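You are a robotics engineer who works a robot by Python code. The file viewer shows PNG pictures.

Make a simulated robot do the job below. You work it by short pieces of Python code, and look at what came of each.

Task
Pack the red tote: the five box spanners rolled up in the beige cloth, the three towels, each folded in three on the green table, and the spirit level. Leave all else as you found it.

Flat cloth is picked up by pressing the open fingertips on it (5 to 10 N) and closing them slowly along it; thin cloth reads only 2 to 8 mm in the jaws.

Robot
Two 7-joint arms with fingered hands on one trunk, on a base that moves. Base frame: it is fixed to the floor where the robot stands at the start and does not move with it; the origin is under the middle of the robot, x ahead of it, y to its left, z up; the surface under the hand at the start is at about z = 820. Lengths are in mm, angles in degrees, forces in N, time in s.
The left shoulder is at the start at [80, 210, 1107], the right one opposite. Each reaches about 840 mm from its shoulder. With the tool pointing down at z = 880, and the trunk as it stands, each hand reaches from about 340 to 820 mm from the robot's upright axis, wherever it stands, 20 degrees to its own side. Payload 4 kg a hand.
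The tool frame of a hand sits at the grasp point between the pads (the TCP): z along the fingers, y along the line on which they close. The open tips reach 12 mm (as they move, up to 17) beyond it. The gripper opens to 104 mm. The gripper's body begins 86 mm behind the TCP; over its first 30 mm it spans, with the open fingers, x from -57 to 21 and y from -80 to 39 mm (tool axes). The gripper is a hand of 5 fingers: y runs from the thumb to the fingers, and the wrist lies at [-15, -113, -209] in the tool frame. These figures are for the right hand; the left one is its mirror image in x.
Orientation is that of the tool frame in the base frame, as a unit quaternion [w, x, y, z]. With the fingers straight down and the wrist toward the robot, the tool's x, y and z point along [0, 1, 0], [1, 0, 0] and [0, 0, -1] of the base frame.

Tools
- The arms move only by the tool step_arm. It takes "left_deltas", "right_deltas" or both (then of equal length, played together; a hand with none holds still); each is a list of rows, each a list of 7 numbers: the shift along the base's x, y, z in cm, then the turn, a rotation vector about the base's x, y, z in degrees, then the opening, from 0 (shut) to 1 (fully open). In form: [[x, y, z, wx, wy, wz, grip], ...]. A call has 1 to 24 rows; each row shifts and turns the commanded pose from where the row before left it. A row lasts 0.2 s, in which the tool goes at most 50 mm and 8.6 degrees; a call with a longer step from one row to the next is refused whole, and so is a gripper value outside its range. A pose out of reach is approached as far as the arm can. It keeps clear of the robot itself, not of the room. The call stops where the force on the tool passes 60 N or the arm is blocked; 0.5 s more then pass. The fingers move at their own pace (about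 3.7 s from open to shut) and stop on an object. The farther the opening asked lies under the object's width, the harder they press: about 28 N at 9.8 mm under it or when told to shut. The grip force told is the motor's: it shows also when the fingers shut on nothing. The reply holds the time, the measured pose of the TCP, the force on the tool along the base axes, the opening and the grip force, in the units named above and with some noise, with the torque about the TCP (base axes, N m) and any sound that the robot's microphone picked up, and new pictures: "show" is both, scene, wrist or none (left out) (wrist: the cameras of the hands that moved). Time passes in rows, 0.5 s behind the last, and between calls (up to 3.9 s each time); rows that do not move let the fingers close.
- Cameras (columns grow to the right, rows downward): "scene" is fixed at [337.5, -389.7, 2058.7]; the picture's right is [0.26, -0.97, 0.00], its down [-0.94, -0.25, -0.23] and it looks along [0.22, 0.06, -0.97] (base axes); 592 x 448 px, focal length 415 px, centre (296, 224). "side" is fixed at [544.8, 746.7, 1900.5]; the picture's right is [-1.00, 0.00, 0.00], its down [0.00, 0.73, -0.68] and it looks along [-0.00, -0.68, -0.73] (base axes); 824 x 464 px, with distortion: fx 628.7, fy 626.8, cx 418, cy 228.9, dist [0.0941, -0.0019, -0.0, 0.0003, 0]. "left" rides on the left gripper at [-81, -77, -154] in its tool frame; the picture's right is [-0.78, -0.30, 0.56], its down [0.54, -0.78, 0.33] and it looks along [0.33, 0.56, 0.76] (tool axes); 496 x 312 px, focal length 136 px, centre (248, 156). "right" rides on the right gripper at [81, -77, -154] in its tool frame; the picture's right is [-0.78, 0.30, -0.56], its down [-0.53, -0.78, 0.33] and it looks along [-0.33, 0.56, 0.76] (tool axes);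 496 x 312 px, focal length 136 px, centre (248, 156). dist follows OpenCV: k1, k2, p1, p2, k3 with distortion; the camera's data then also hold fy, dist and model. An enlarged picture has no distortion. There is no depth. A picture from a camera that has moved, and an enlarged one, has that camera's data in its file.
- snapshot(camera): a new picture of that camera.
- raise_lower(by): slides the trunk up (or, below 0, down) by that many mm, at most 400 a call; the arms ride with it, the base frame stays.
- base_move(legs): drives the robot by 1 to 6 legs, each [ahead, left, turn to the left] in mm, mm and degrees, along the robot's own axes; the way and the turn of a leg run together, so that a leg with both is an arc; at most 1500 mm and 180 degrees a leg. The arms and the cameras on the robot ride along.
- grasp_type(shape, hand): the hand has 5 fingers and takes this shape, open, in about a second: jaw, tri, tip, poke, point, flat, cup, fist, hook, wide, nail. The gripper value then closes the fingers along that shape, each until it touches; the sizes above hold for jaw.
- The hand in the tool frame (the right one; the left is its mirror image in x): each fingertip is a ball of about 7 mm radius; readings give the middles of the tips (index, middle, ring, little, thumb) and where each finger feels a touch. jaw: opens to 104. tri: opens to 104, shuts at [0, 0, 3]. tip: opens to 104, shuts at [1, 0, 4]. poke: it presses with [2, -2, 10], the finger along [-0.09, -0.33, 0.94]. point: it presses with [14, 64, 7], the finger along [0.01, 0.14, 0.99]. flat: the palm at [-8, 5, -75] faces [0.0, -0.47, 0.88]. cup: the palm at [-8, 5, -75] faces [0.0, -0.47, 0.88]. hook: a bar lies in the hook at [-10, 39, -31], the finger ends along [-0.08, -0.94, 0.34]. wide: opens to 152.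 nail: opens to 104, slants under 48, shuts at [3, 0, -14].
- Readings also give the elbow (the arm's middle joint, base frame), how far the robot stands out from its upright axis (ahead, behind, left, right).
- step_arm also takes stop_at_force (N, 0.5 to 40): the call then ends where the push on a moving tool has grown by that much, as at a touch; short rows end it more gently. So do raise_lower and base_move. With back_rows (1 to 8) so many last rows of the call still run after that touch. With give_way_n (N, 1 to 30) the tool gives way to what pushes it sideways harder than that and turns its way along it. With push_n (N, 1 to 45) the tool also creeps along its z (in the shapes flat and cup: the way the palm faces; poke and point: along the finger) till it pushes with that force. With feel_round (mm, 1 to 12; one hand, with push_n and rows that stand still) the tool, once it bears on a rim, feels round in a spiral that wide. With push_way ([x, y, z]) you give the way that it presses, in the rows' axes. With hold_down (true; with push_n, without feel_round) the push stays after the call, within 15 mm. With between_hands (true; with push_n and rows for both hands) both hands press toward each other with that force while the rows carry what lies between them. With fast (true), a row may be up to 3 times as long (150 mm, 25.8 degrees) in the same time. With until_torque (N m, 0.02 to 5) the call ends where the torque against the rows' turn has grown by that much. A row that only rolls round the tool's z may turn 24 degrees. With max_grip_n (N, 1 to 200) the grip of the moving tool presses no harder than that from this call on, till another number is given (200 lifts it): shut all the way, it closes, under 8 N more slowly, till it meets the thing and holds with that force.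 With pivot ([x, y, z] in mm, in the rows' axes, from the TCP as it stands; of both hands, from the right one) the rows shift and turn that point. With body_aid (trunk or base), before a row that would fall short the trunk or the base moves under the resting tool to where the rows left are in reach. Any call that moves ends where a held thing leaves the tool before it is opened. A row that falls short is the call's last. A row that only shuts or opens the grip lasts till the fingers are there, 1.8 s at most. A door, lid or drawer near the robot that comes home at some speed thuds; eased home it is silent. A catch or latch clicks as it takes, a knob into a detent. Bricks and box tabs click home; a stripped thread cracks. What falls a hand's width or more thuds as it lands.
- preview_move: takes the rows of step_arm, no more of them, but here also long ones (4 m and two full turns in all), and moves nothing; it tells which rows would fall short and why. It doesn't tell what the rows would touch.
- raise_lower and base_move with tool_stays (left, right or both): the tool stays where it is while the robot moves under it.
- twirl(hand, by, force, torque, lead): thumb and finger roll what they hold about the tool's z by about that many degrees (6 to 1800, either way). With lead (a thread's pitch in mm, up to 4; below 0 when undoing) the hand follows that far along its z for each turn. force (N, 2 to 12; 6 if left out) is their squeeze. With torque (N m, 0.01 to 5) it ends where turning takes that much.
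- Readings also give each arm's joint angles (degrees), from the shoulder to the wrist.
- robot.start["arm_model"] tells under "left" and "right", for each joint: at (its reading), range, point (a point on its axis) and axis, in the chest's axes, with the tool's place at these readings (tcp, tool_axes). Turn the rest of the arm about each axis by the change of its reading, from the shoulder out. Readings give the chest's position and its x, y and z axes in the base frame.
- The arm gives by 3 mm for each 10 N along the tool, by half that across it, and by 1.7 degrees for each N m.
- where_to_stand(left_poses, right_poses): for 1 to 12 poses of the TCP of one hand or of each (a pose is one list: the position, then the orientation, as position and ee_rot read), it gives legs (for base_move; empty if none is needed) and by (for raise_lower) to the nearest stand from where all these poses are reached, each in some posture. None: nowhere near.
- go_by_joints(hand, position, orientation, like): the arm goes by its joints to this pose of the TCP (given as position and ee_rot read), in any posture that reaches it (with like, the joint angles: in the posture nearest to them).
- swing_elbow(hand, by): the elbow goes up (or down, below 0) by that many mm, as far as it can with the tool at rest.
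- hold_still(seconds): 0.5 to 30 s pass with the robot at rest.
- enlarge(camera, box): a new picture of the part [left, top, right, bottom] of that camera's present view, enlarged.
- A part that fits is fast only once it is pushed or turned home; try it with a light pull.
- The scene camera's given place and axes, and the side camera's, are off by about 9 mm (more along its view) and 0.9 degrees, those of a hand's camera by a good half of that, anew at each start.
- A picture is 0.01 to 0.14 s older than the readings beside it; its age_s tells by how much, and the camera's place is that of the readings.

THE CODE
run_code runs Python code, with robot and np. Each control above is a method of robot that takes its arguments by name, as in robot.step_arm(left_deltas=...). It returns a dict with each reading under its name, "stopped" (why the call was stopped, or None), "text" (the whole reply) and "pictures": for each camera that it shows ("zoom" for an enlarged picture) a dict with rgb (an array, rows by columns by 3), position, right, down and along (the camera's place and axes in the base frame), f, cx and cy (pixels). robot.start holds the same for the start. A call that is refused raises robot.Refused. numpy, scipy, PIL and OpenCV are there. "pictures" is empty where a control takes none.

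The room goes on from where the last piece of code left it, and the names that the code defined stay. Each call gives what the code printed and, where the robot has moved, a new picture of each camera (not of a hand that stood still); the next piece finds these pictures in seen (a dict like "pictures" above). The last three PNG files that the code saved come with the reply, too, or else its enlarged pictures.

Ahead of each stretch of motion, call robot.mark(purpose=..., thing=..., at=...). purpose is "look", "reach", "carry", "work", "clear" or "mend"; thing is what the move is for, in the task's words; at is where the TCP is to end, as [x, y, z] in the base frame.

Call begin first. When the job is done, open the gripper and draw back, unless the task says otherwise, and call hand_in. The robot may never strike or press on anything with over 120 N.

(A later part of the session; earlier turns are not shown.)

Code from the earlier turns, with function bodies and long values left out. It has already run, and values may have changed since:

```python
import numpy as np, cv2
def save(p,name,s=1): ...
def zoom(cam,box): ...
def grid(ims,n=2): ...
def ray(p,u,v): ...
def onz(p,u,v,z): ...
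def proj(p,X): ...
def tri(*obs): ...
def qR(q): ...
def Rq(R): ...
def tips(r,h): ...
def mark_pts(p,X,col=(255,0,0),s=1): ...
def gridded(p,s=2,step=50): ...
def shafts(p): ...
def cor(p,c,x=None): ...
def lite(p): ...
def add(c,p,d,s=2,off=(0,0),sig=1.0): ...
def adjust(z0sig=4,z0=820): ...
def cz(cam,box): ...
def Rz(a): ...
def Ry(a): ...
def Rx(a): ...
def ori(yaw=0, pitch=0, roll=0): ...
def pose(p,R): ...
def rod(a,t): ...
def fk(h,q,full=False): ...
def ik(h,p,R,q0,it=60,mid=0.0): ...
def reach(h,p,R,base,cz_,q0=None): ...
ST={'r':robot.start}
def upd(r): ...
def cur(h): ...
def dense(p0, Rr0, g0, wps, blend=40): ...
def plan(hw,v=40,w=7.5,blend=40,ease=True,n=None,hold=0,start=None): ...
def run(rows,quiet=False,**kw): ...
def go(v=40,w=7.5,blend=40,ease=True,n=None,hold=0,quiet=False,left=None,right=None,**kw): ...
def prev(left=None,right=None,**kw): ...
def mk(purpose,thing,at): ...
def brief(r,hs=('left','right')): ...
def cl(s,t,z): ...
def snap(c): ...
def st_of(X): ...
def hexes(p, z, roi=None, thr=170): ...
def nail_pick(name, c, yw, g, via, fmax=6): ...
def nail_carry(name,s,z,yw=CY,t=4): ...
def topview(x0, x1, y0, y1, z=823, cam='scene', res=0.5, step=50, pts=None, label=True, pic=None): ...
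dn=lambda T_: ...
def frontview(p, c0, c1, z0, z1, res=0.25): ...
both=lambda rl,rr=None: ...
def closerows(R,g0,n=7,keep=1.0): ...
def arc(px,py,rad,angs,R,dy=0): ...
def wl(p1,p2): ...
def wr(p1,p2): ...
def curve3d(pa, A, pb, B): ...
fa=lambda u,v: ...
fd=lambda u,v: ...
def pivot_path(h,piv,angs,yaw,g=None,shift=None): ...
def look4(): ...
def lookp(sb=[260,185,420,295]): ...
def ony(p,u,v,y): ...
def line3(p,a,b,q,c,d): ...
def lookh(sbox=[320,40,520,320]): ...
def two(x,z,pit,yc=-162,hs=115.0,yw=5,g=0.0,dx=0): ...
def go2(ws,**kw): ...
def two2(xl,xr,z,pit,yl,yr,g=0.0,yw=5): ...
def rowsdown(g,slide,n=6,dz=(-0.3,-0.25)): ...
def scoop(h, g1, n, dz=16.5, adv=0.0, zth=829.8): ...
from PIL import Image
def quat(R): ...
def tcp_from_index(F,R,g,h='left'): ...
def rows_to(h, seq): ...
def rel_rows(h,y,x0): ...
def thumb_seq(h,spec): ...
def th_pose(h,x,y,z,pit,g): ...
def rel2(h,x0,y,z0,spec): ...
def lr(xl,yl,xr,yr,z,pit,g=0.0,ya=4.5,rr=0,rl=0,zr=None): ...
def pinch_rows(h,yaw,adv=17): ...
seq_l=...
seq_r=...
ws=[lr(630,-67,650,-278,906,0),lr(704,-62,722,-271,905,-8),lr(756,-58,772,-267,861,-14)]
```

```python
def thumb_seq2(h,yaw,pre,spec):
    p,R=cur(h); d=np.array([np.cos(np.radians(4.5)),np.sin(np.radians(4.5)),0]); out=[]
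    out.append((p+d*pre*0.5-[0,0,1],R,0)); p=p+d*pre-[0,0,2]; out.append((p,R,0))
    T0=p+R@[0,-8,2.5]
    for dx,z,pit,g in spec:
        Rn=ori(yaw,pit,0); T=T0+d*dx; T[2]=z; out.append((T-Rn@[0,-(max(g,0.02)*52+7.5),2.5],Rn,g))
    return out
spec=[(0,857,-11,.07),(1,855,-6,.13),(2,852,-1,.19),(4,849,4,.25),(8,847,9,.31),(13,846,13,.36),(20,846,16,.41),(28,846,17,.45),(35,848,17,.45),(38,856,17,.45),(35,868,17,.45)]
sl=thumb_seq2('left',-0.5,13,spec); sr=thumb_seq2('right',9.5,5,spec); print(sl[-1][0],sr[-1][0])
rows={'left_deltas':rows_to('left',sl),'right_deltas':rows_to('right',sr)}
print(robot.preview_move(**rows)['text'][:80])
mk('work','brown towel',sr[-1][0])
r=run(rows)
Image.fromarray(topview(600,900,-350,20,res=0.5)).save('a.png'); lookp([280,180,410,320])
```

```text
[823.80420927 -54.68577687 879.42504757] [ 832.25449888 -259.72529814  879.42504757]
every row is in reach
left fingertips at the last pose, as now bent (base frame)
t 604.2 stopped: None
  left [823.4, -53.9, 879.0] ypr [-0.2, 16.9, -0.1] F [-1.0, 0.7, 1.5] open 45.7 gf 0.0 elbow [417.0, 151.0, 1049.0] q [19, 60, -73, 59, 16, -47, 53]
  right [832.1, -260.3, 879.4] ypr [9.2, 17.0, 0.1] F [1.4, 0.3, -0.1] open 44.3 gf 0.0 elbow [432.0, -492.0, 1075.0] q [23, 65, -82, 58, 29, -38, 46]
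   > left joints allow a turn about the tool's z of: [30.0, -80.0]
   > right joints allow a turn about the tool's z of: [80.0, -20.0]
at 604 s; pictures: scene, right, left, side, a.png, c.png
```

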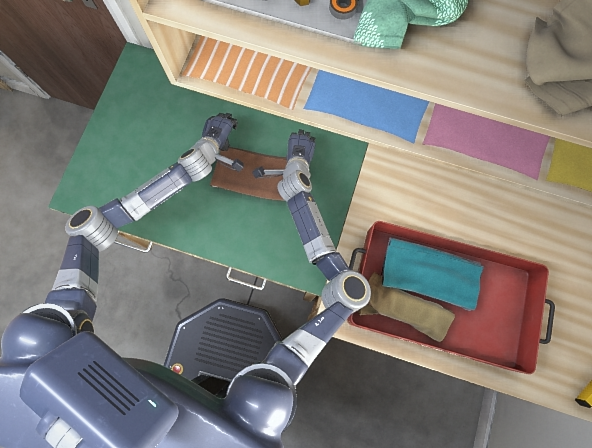

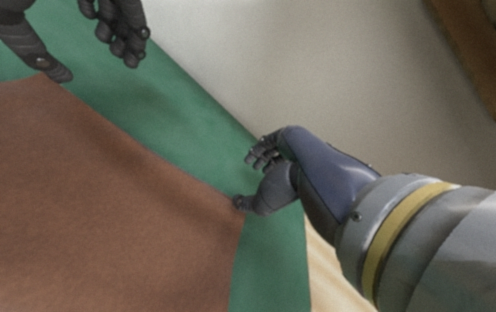

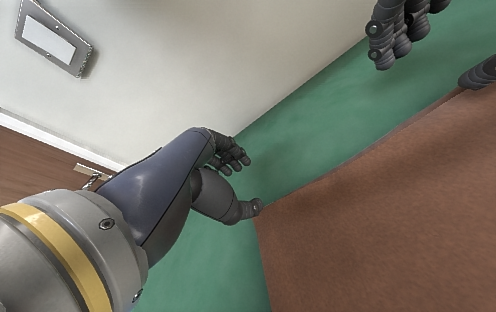

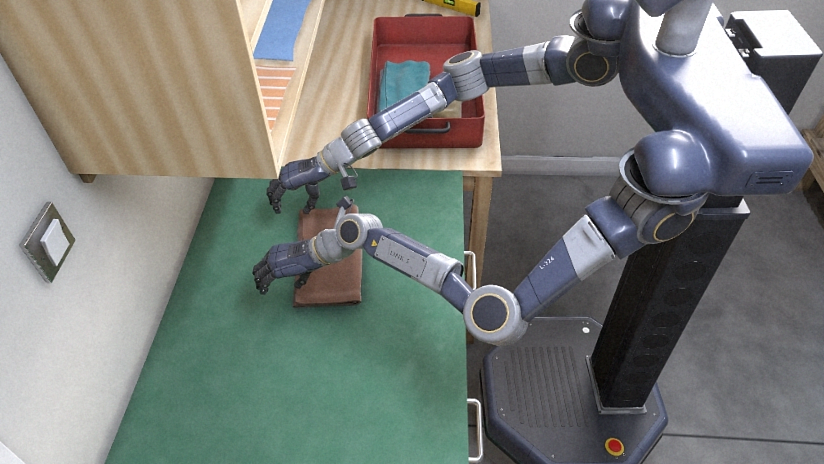

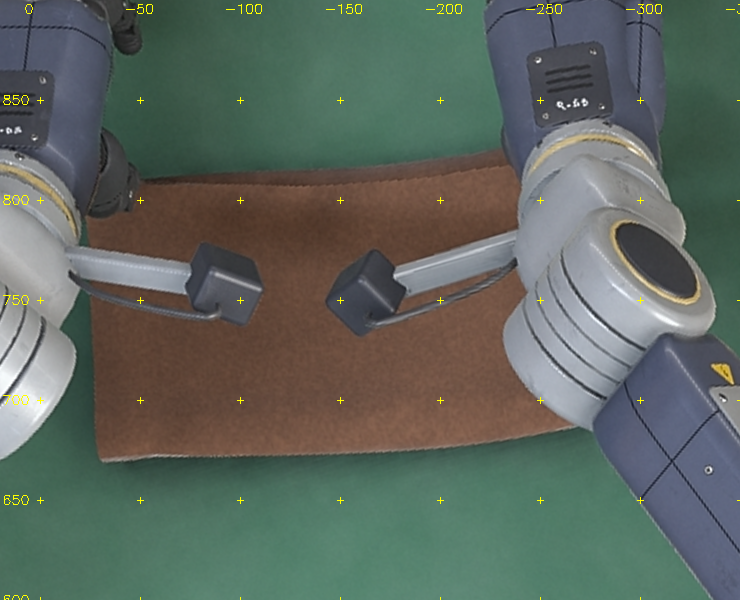

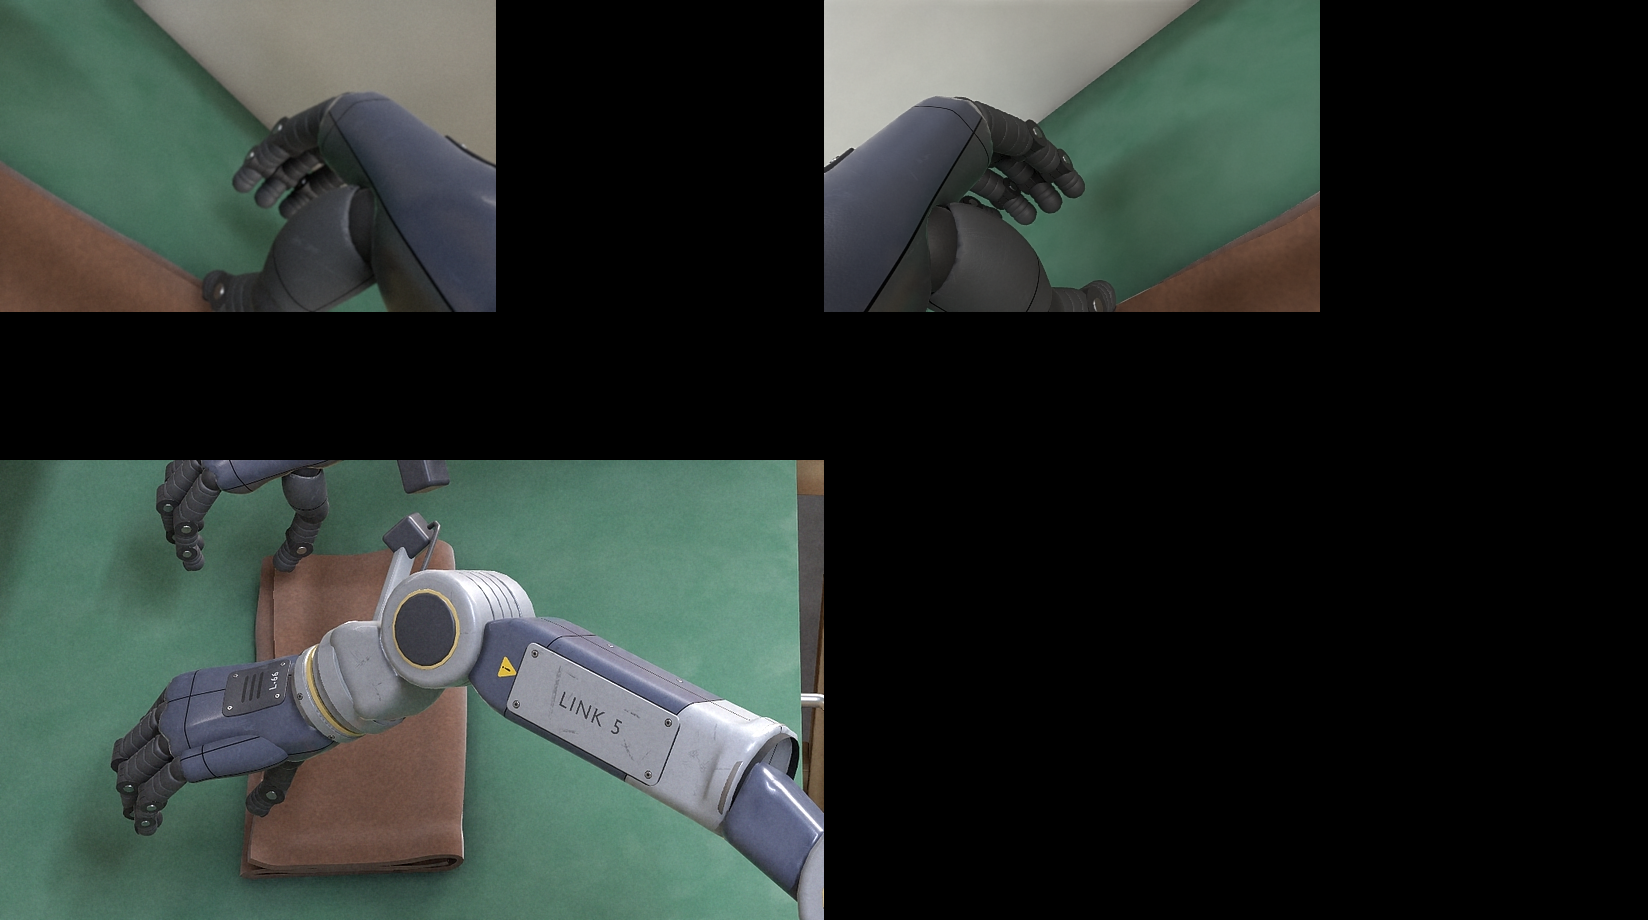

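```python
ws=[lr(760,-58,772,-263,884,17,0.45,ya=4),lr(693,-62,708,-267,872,17,0.45,ya=4),lr(686,-63,701,-268,841.5,17,0.45,ya=4)]
mk('reach','brown towel',(701,-268,841))
r=go2(ws,v=26,blend=22,hold=1); print(tips(r,'left').round(),tips(r,'right').round())
lookp([280,180,410,320]); Image.fromarray(topview(600,900,-350,20,res=0.5)).save('a.png')
```

```text
t 606.4 stopped: None
  left [685.5, -63.6, 841.6] ypr [-1.3, 17.3, -0.0] F [0.7, 2.0, 0.6] open 46.1 gf 0.1 elbow [324.0, 187.0, 979.0] q [38, 42, -86, 90, -3, -58, 59]
  right [700.0, -268.2, 842.1] ypr [9.2, 16.8, 0.1] F [0.1, -0.9, 3.7] open 45.8 gf 0.0 elbow [345.0, -545.0, 1014.0] q [43, 50, -93, 89, 8, -49, 57]
   > left_touch: [-, -, -, -, [-3.5, -35.1, 11.4]]
   > right_touch: [-, -, -, -, [3.9, -34.4, 11.7]]
   > left joints allow a turn about the tool's z of: [50.0, -150.0]
   > right joints allow a turn about the tool's z of: [160.0, -50.0]
[[715. -70. 847.]
 [716. -54. 847.]
 [716. -36. 850.]
 [713. -22. 862.]
 [656. -63. 830.]] [[ 730. -258.  848.]
 [ 732. -275.  848.]
 [ 734. -290.  851.]
 [ 734. -306.  863.]
 [ 672. -273.  830.]]
at 606 s; pictures: scene, right, left, side, c.png, a.png
```

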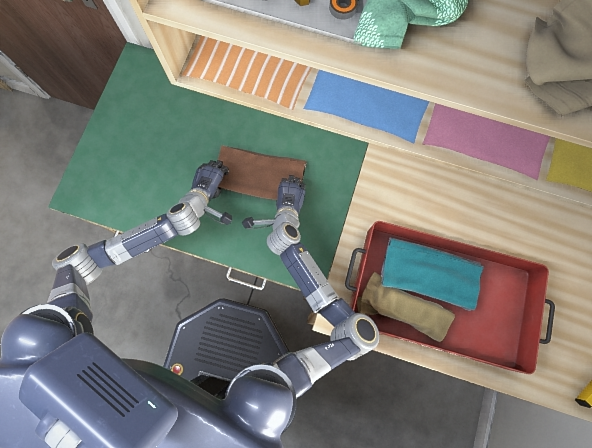

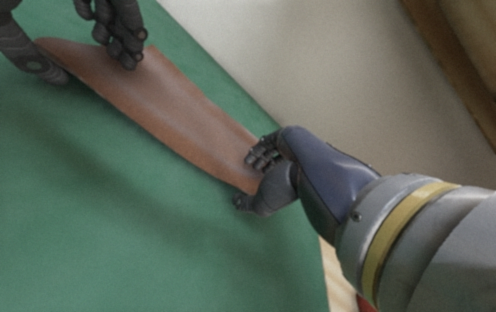

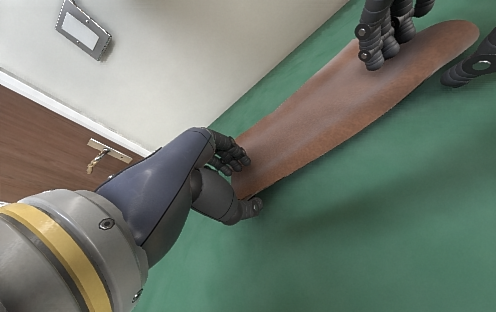

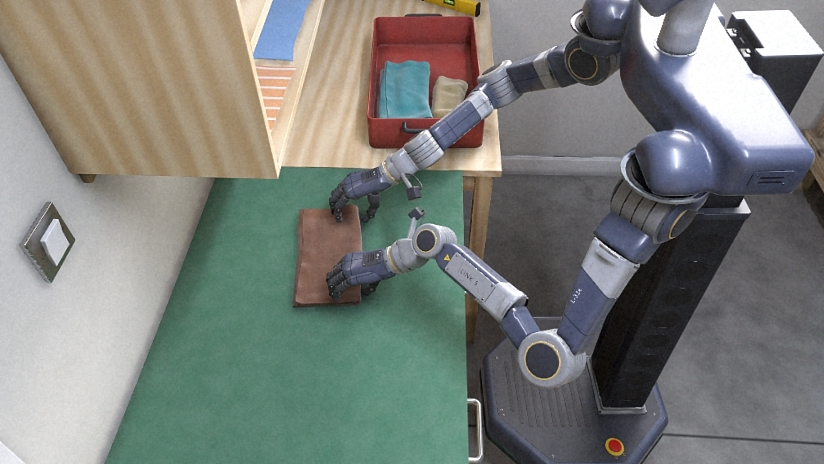

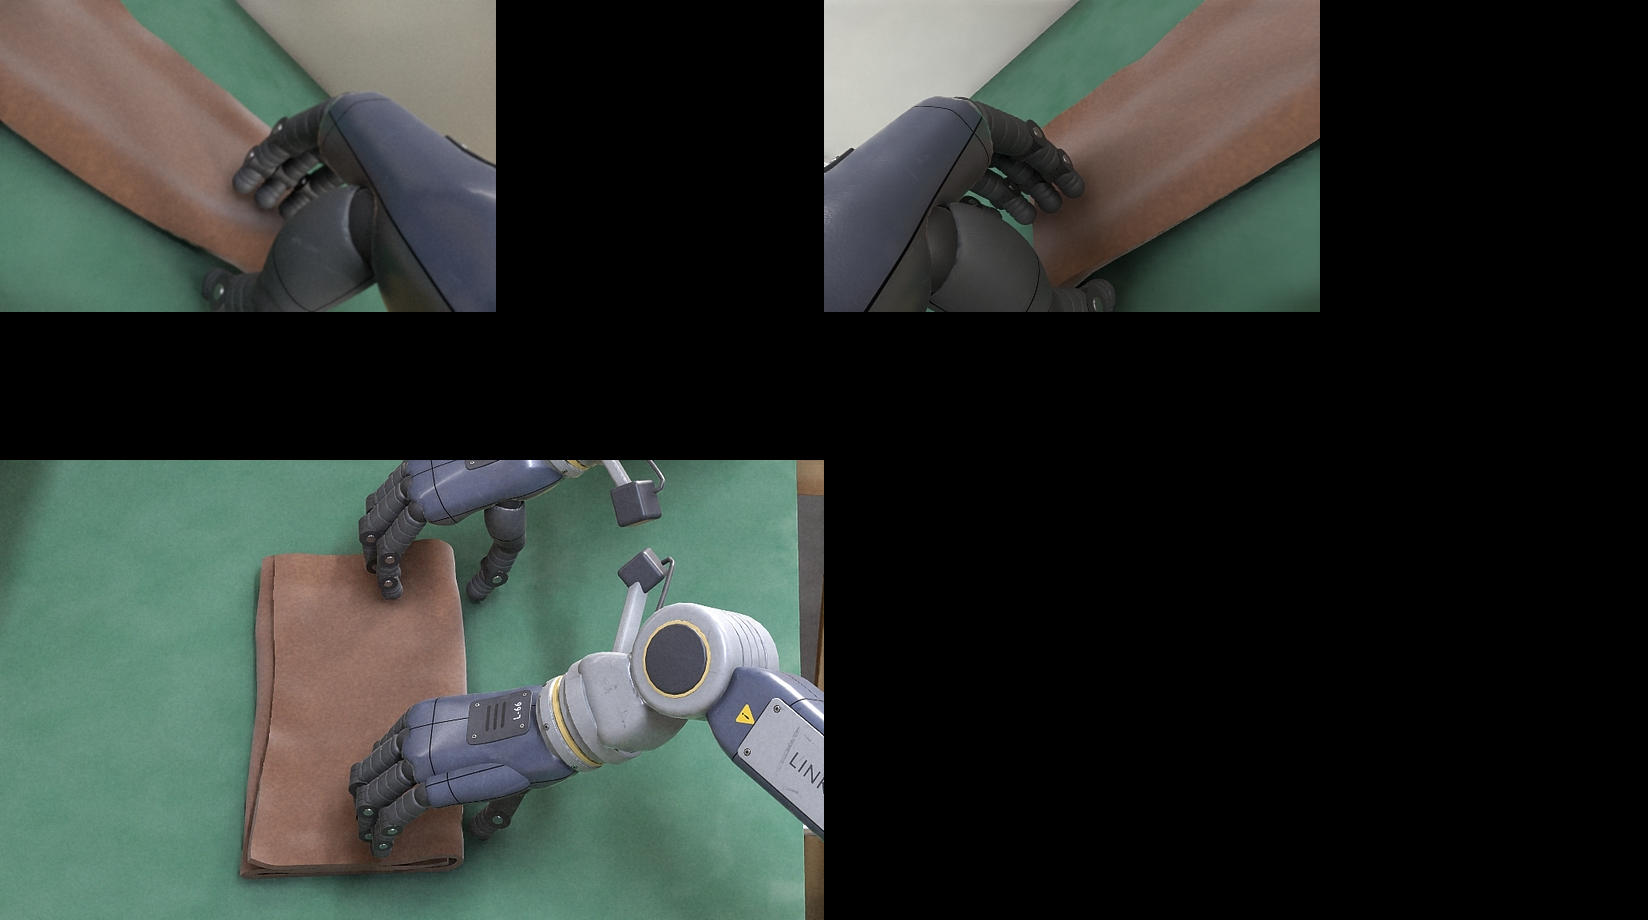

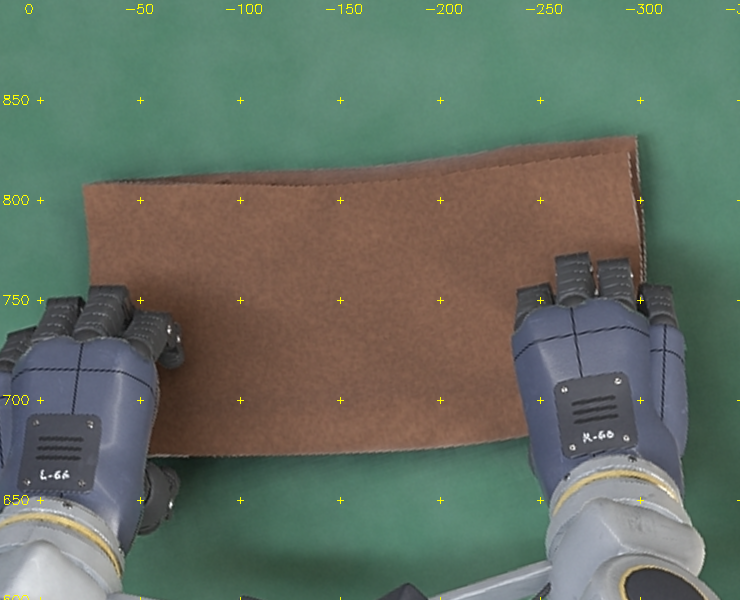

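```python
mk('reach','brown towel',(718,-265,841))
cl=[[0.05,0,0,0,0,0,g] for g in (0.14,0.08,0.0)]+[[0,0,0,0,0,0,0]]
r=run({'left_deltas':scoop('left',0.2,7,adv=4)+cl,'right_deltas':scoop('right',0.2,7,adv=4)+cl},max_grip_n=20); print(tips(r,'left').round(),tips(r,'right').round())
lookp([280,180,410,320])
```

```text
t 610.1 stopped: None
  left [704.0, -63.2, 841.2] ypr [-1.2, 28.6, 0.2] F [-1.5, -0.6, 1.1] open 10.3 gf 19.8 elbow [299.0, 176.0, 960.0] q [40, 36, -88, 87, -22, -49, 68]
  right [719.0, -265.8, 839.7] ypr [9.1, 29.1, -0.4] F [-1.0, 0.6, 0.6] open 9.8 gf 20.0 elbow [313.0, -528.0, 979.0] q [46, 41, -93, 86, -16, -39, 66]
   > left joints allow a turn about the tool's z of: [340.0, -150.0]
   > right joints allow a turn about the tool's z of: [160.0, -330.0]
[[718. -69. 844.]
 [717. -52. 845.]
 [712. -35. 845.]
 [708. -21. 857.]
 [700. -65. 838.]] [[ 729. -258.  843.]
 [ 733. -275.  843.]
 [ 730. -291.  844.]
 [ 728. -308.  855.]
 [ 713. -266.  835.]]
at 610 s; pictures: scene, right, left, side, c.png
```

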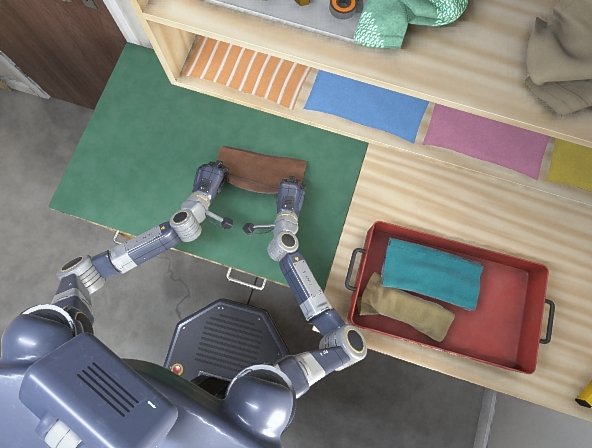

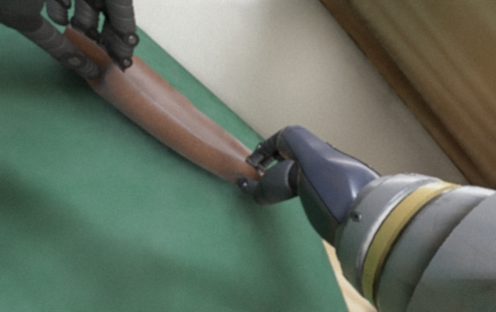

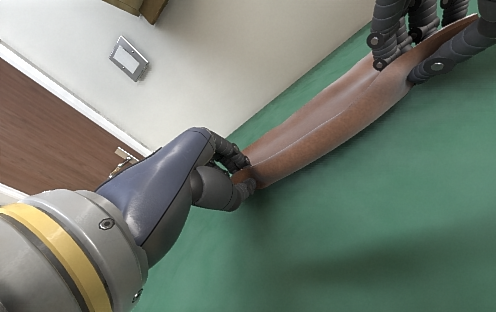

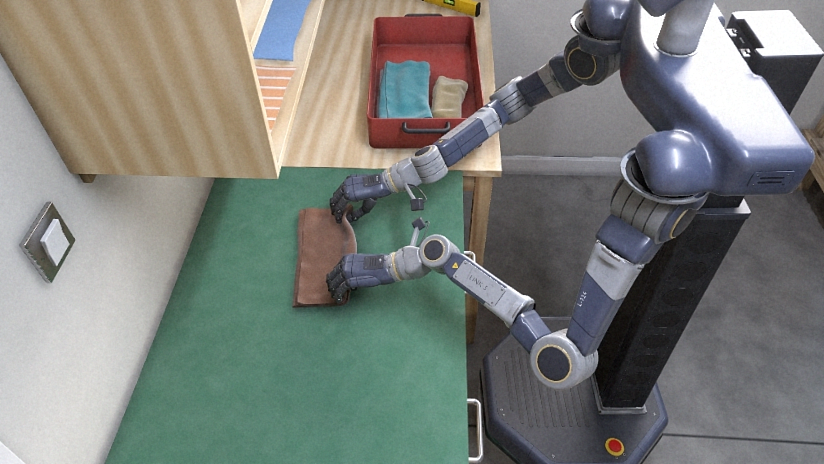

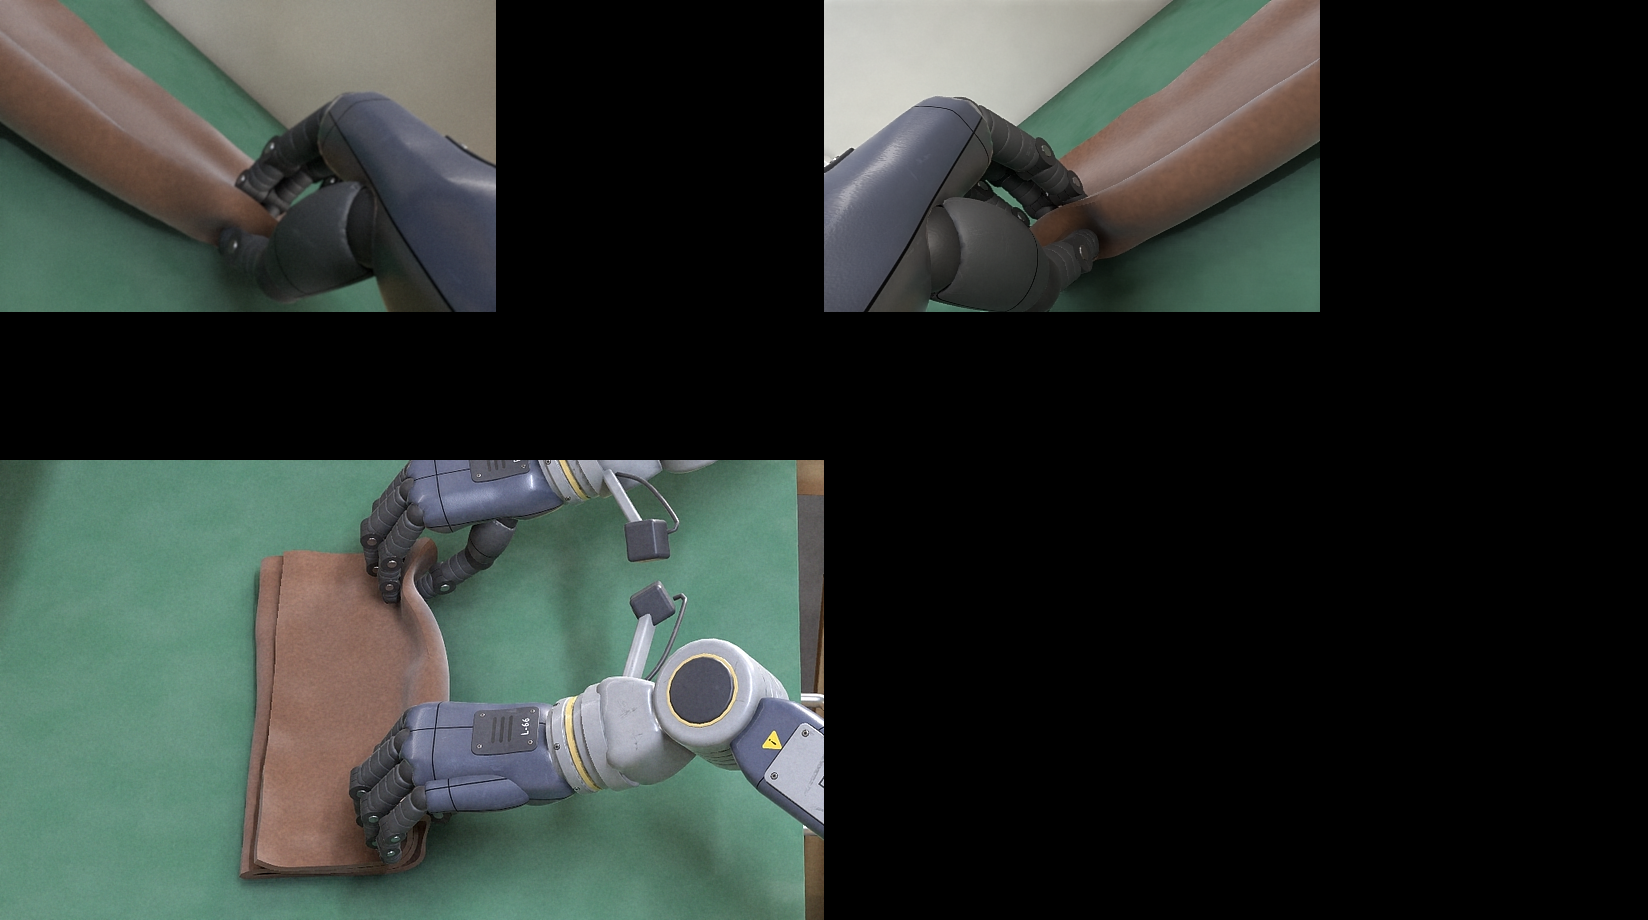

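```python
ws=[lr(720,-64,733,-268,895,26,ya=3.5),lr(714,-68,722,-273,990,22,ya=2),lr(645,-72,645,-277,1085,20,ya=0)]
mk('carry','brown towel',(645,-277,1085))
r=go2(ws,v=28,blend=40)
lookp([300,120,450,320])
V1=cz('scene',[542,360,592,430]); V2=cz('side',[410,0,495,35])
Image.fromarray(gridded(V1,2)).save('a.png'); Image.fromarray(gridded(V2,2)).save('b.png')
```

```text
t 612.8 stopped: None
  left [646.3, -71.9, 1084.0] ypr [-4.8, 20.2, -0.1] F [-0.3, -0.5, 1.6] open 9.5 gf 20.3 elbow [405.0, 206.0, 1082.0] q [31, 68, -64, 112, 26, -90, 52]
  right [645.2, -276.9, 1084.0] ypr [5.1, 19.8, 0.2] F [1.2, 0.9, -1.5] open 5.0 gf 19.7 elbow [396.0, -574.0, 1122.0] q [41, 75, -71, 115, 34, -84, 57]
   > left joints allow a turn about the tool's z of: [220.0, -40.0]
   > right joints allow a turn about the tool's z of: [110.0, -220.0]
at 614 s; pictures: scene, right, left, side, c.png, a.png, b.png
```

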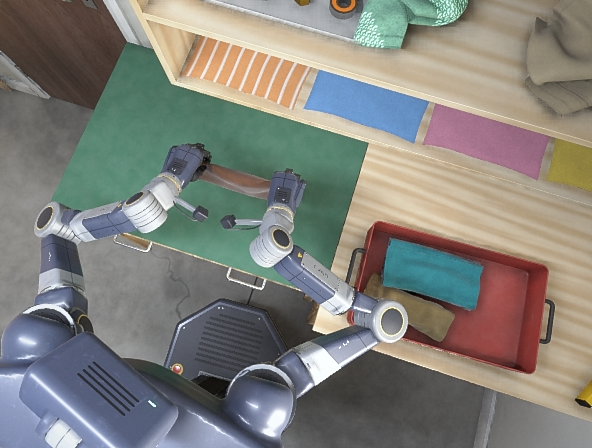

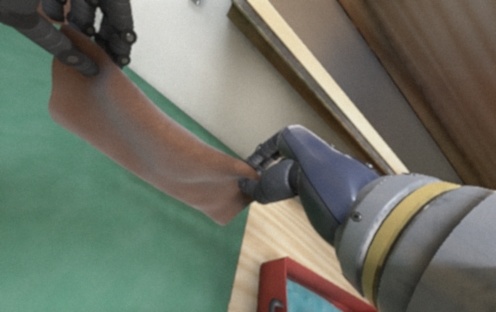

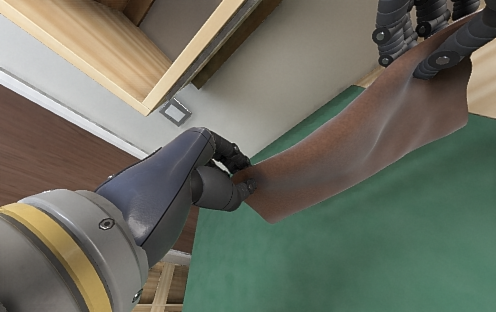

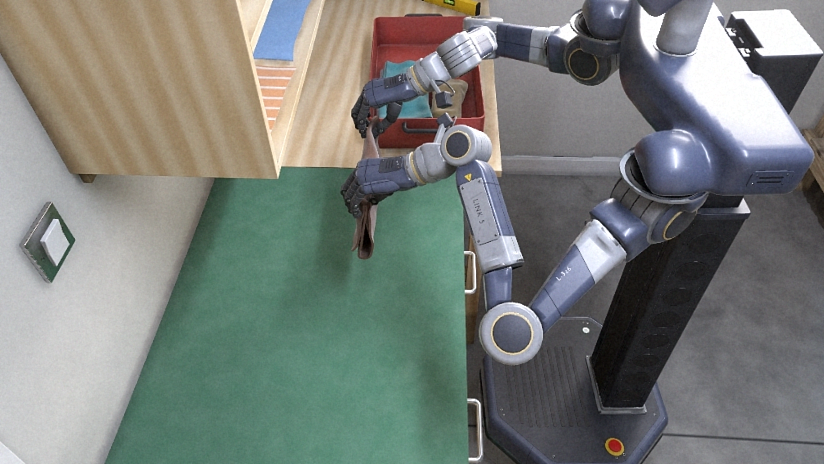

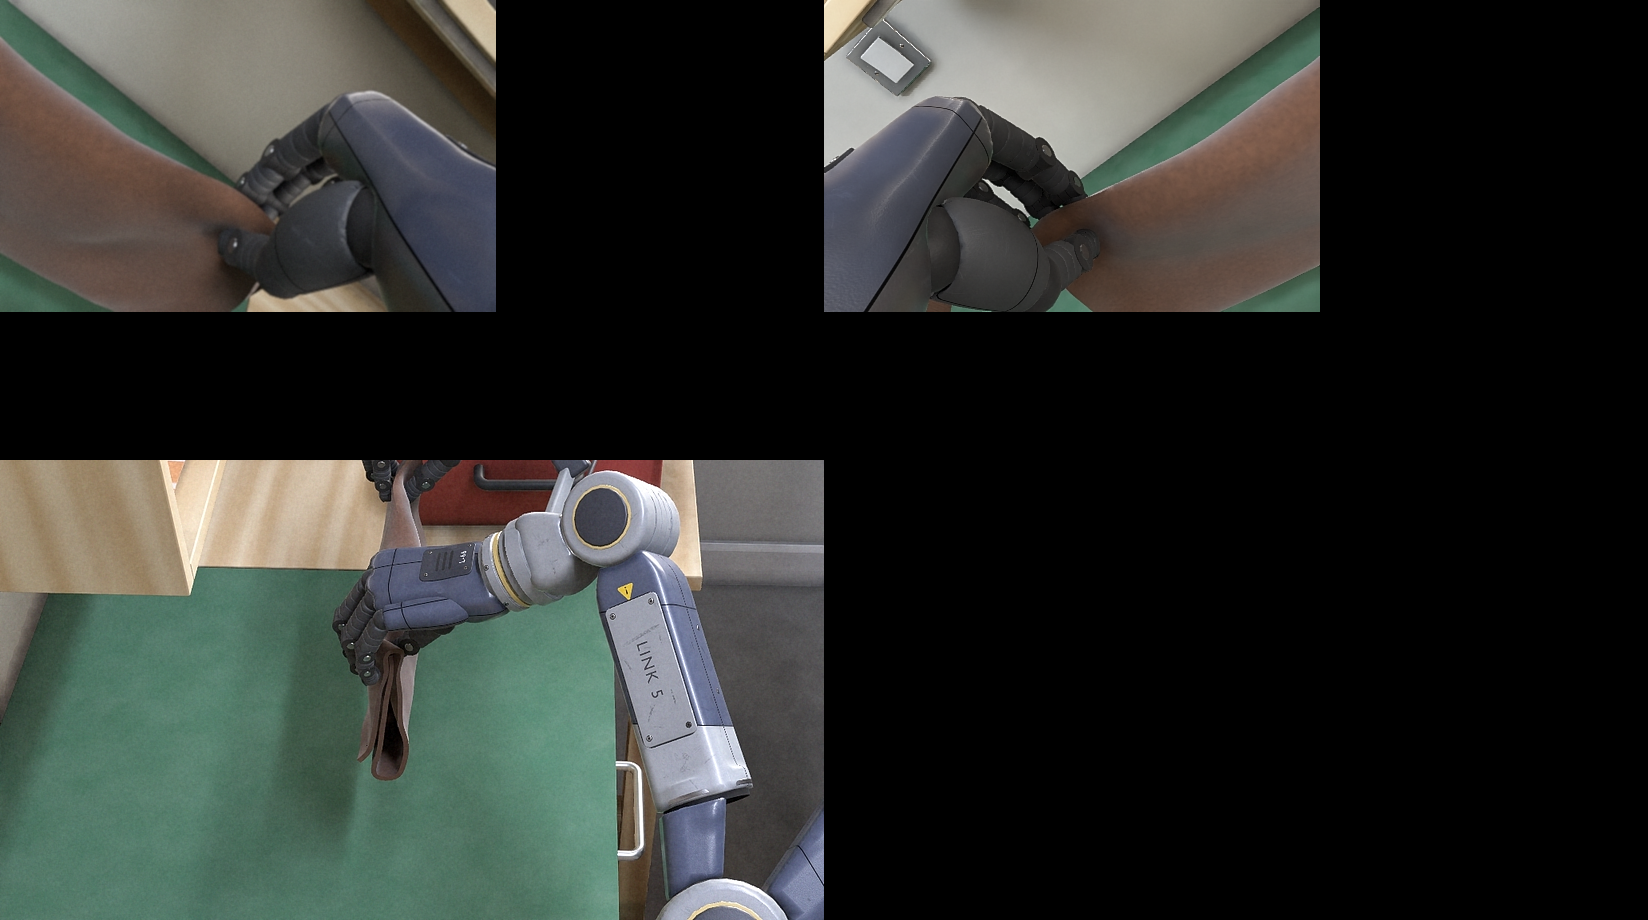

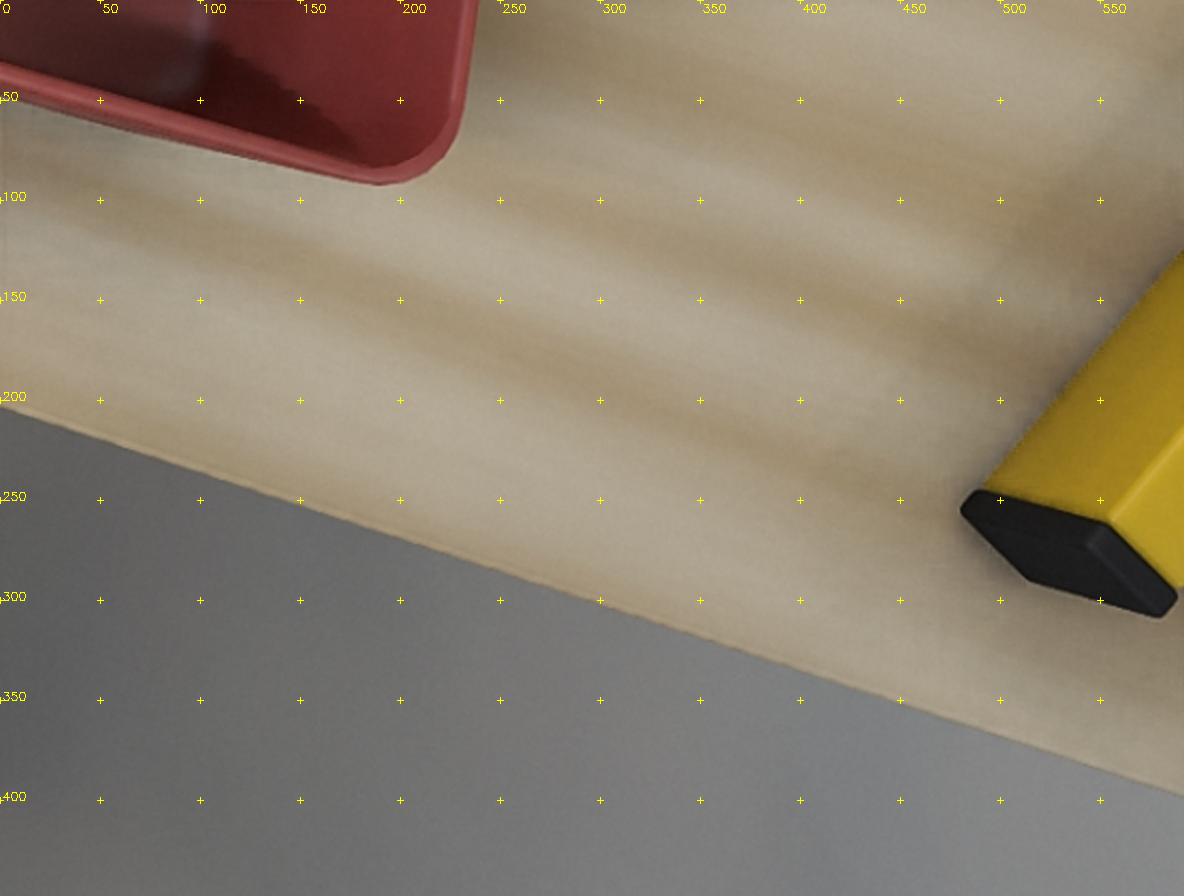

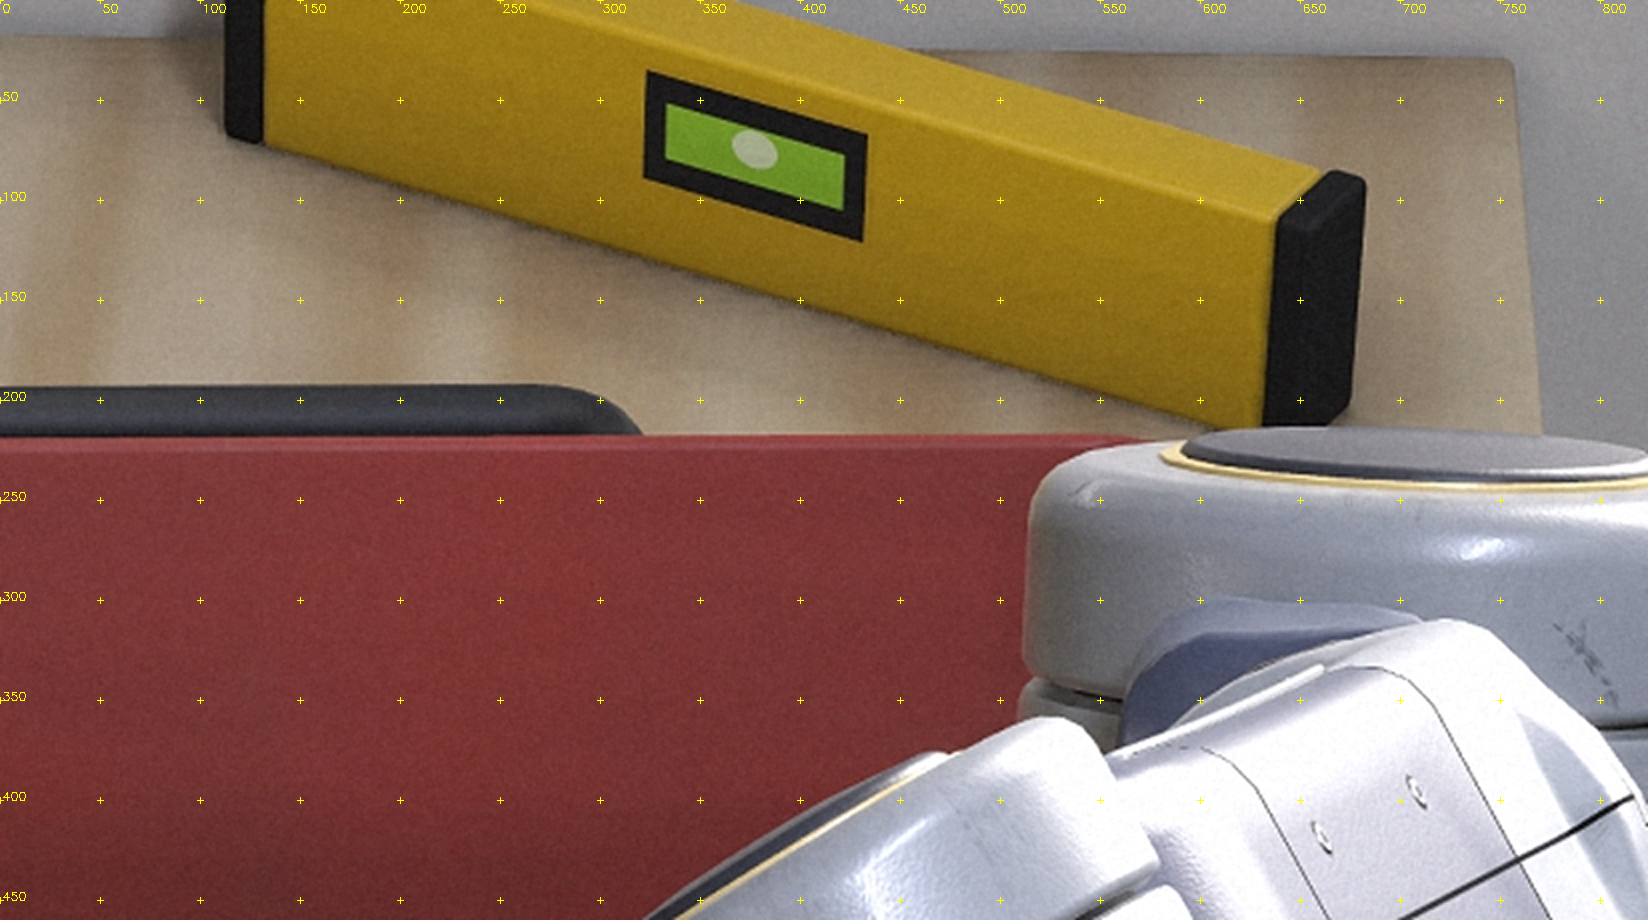

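```python
print('far bottom',onz(V2,113,68,821),onz(V2,132,73,822),'mid',onz(V2,400,152,822),'near',onz(V2,628,214,822),onz(V1,492,244,822),onz(V1,480,255,822),onz(V1,513,290,822))
print('top',tri((V2,637,110),(V1,556,262)),tri((V2,660,85),(V1,590,292)),tri((V2,682,92),(V1,580,308)))
print('bench end',onz(V2,757,30,821),onz(V2,50,19,821))
mk('carry','brown towel',(595,-845,1085))
r=upd(robot.base_move(legs=[[-53,-108,-0.6],[0,-457,0]])); brief(r,['left','right']); print(r['robot x, y, heading'])
lookp([350,0,500,160])
```

```text
far bottom [  534.57021198 -1318.86469479   821.        ] [  527.86107371 -1313.36929115   822.        ] mid [  434.82620976 -1257.66506386   822.        ] near [  357.94991583 -1215.26934673   822.        ] [  357.5897492  -1213.30748976   822.        ] [  351.64091543 -1208.76439178   822.        ] [  341.23325125 -1224.44258347   822.        ]
top (array([  357.3, -1214.9,   860.4]), [0.1, 0.1]) (array([  349. , -1228.9,   862.1]), [0.2, 0.2]) (array([  341.6, -1226.4,   860.8]), [0.2, 0.2])
bench end [  303.6918786  -1346.25220842   821.        ] [  557.04586137 -1354.49329582   821.        ]
t 617.7 stopped: None
  left [597.9, -646.8, 1084.6] ypr [-5.6, 20.2, 0.0] F [1.2, -1.5, 1.7] open 9.5 gf 20.5 elbow [361.0, -365.0, 1083.0] q [31, 68, -64, 113, 26, -90, 52]
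  right [595.1, -852.1, 1084.1] ypr [4.3, 19.8, 0.2] F [0.6, 0.9, -0.6] open 5.0 gf 19.5 elbow [342.0, -1145.0, 1122.0] q [41, 75, -70, 115, 34, -84, 57]
[55.4, -729.4, 0.2]
at 618 s; pictures: scene, right, left, side, c.png
```

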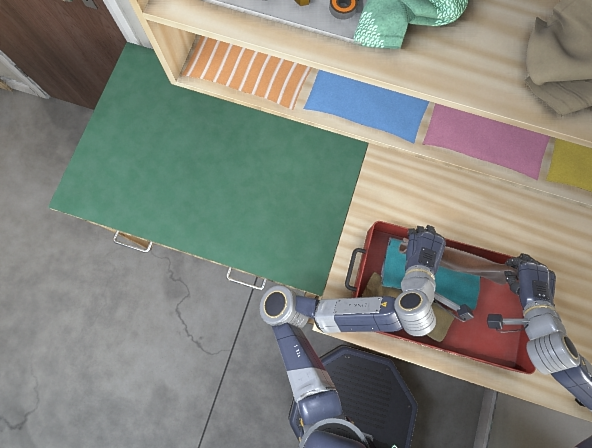

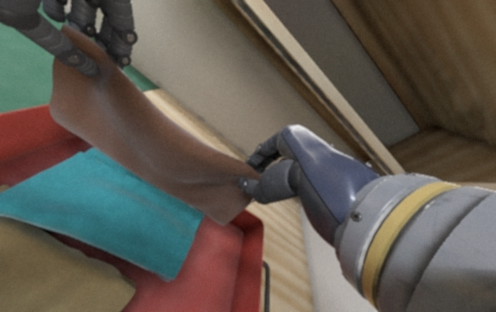

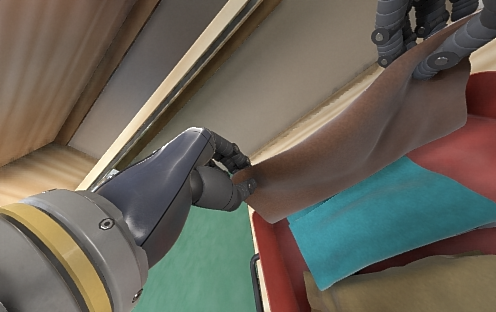

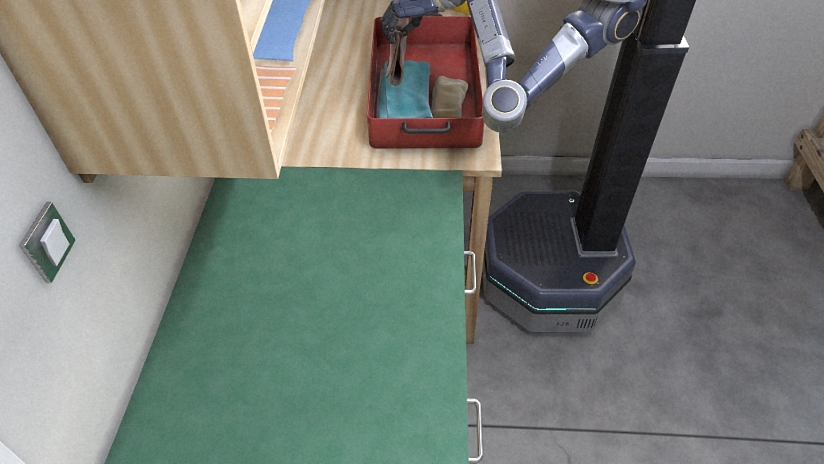

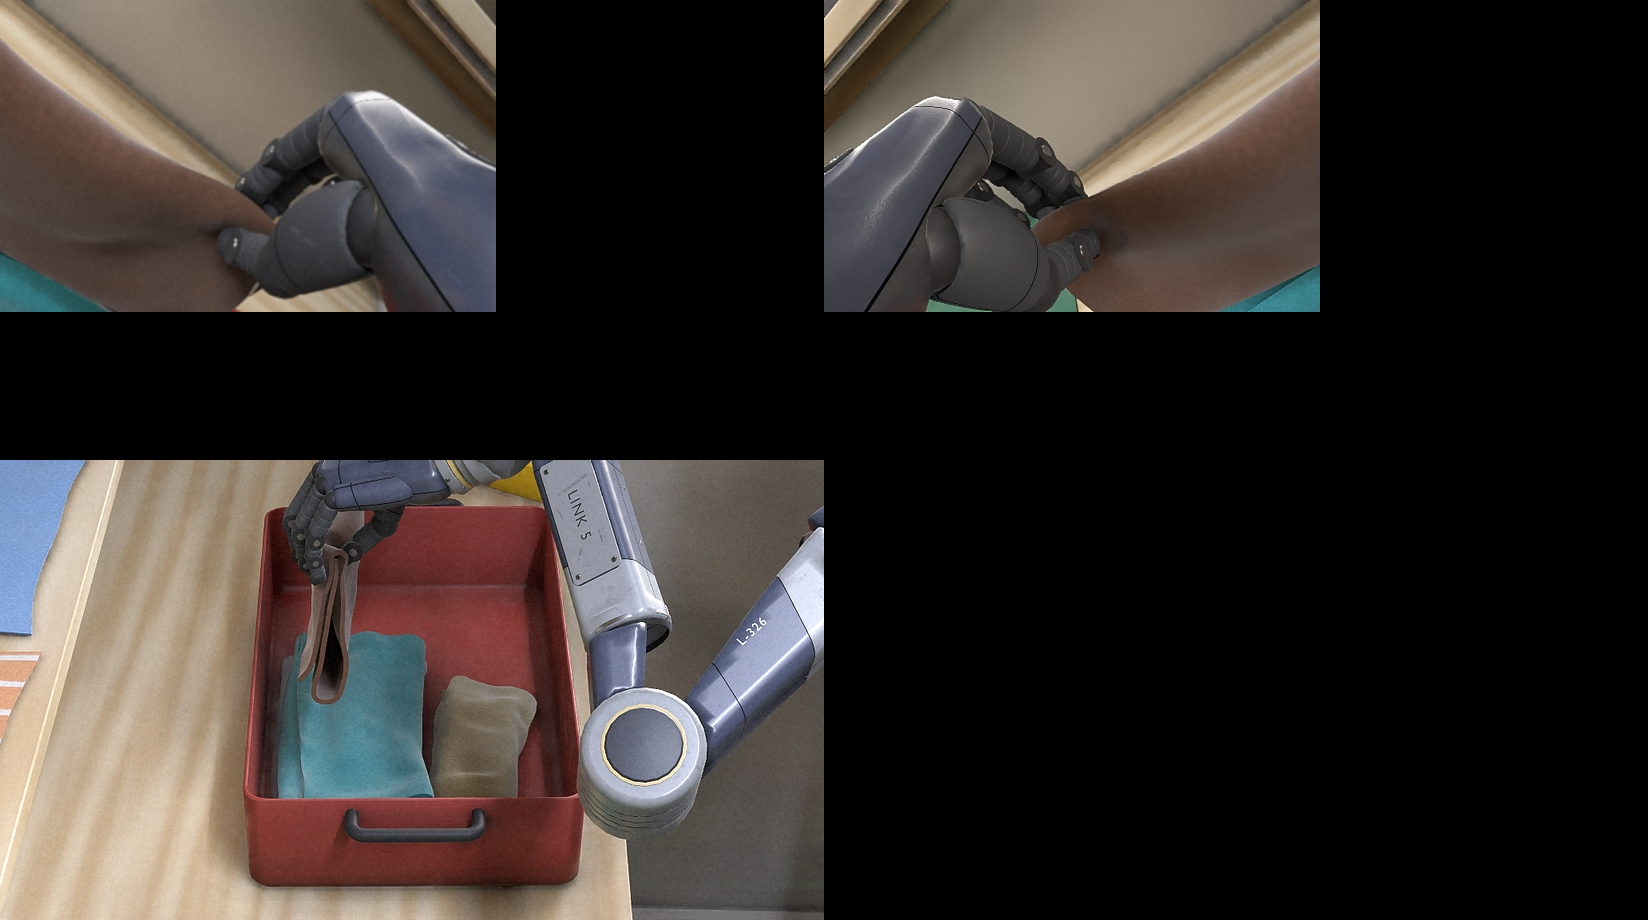

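```python
yl4,yr4=-641,-846
ws=[two2(638,638,1045,20,yl4,yr4),two2(643,643,983,20,yl4,yr4),two2(619,619,949,19,yl4,yr4),two2(551,551,891,17,yl4,yr4)]
mk('carry','brown towel',(551,yr4,891))
r=go2(ws,v=24,blend=25)
Image.fromarray(topview(380,700,-1040,-530,z=868,res=0.6)).save('a.png'); lookp([350,0,500,160])
```

```text
t 621.0 stopped: None
  left [551.1, -640.7, 890.5] ypr [-4.8, 17.0, -0.3] F [1.3, -0.8, 1.0] open 9.4 gf 20.0 elbow [236.0, -362.0, 971.0] q [52, 38, -96, 113, -3, -70, 55]
  right [551.2, -844.8, 891.2] ypr [5.1, 17.0, -0.0] F [1.8, -0.3, -0.2] open 5.0 gf 20.4 elbow [251.0, -1142.0, 1011.0] q [56, 49, -103, 114, 1, -68, 63]
   > left joints allow a turn about the tool's z of: [60.0, -70.0]
   > right joints allow a turn about the tool's z of: [70.0, -60.0]
at 621 s; pictures: scene, right, left, side, a.png, c.png
```

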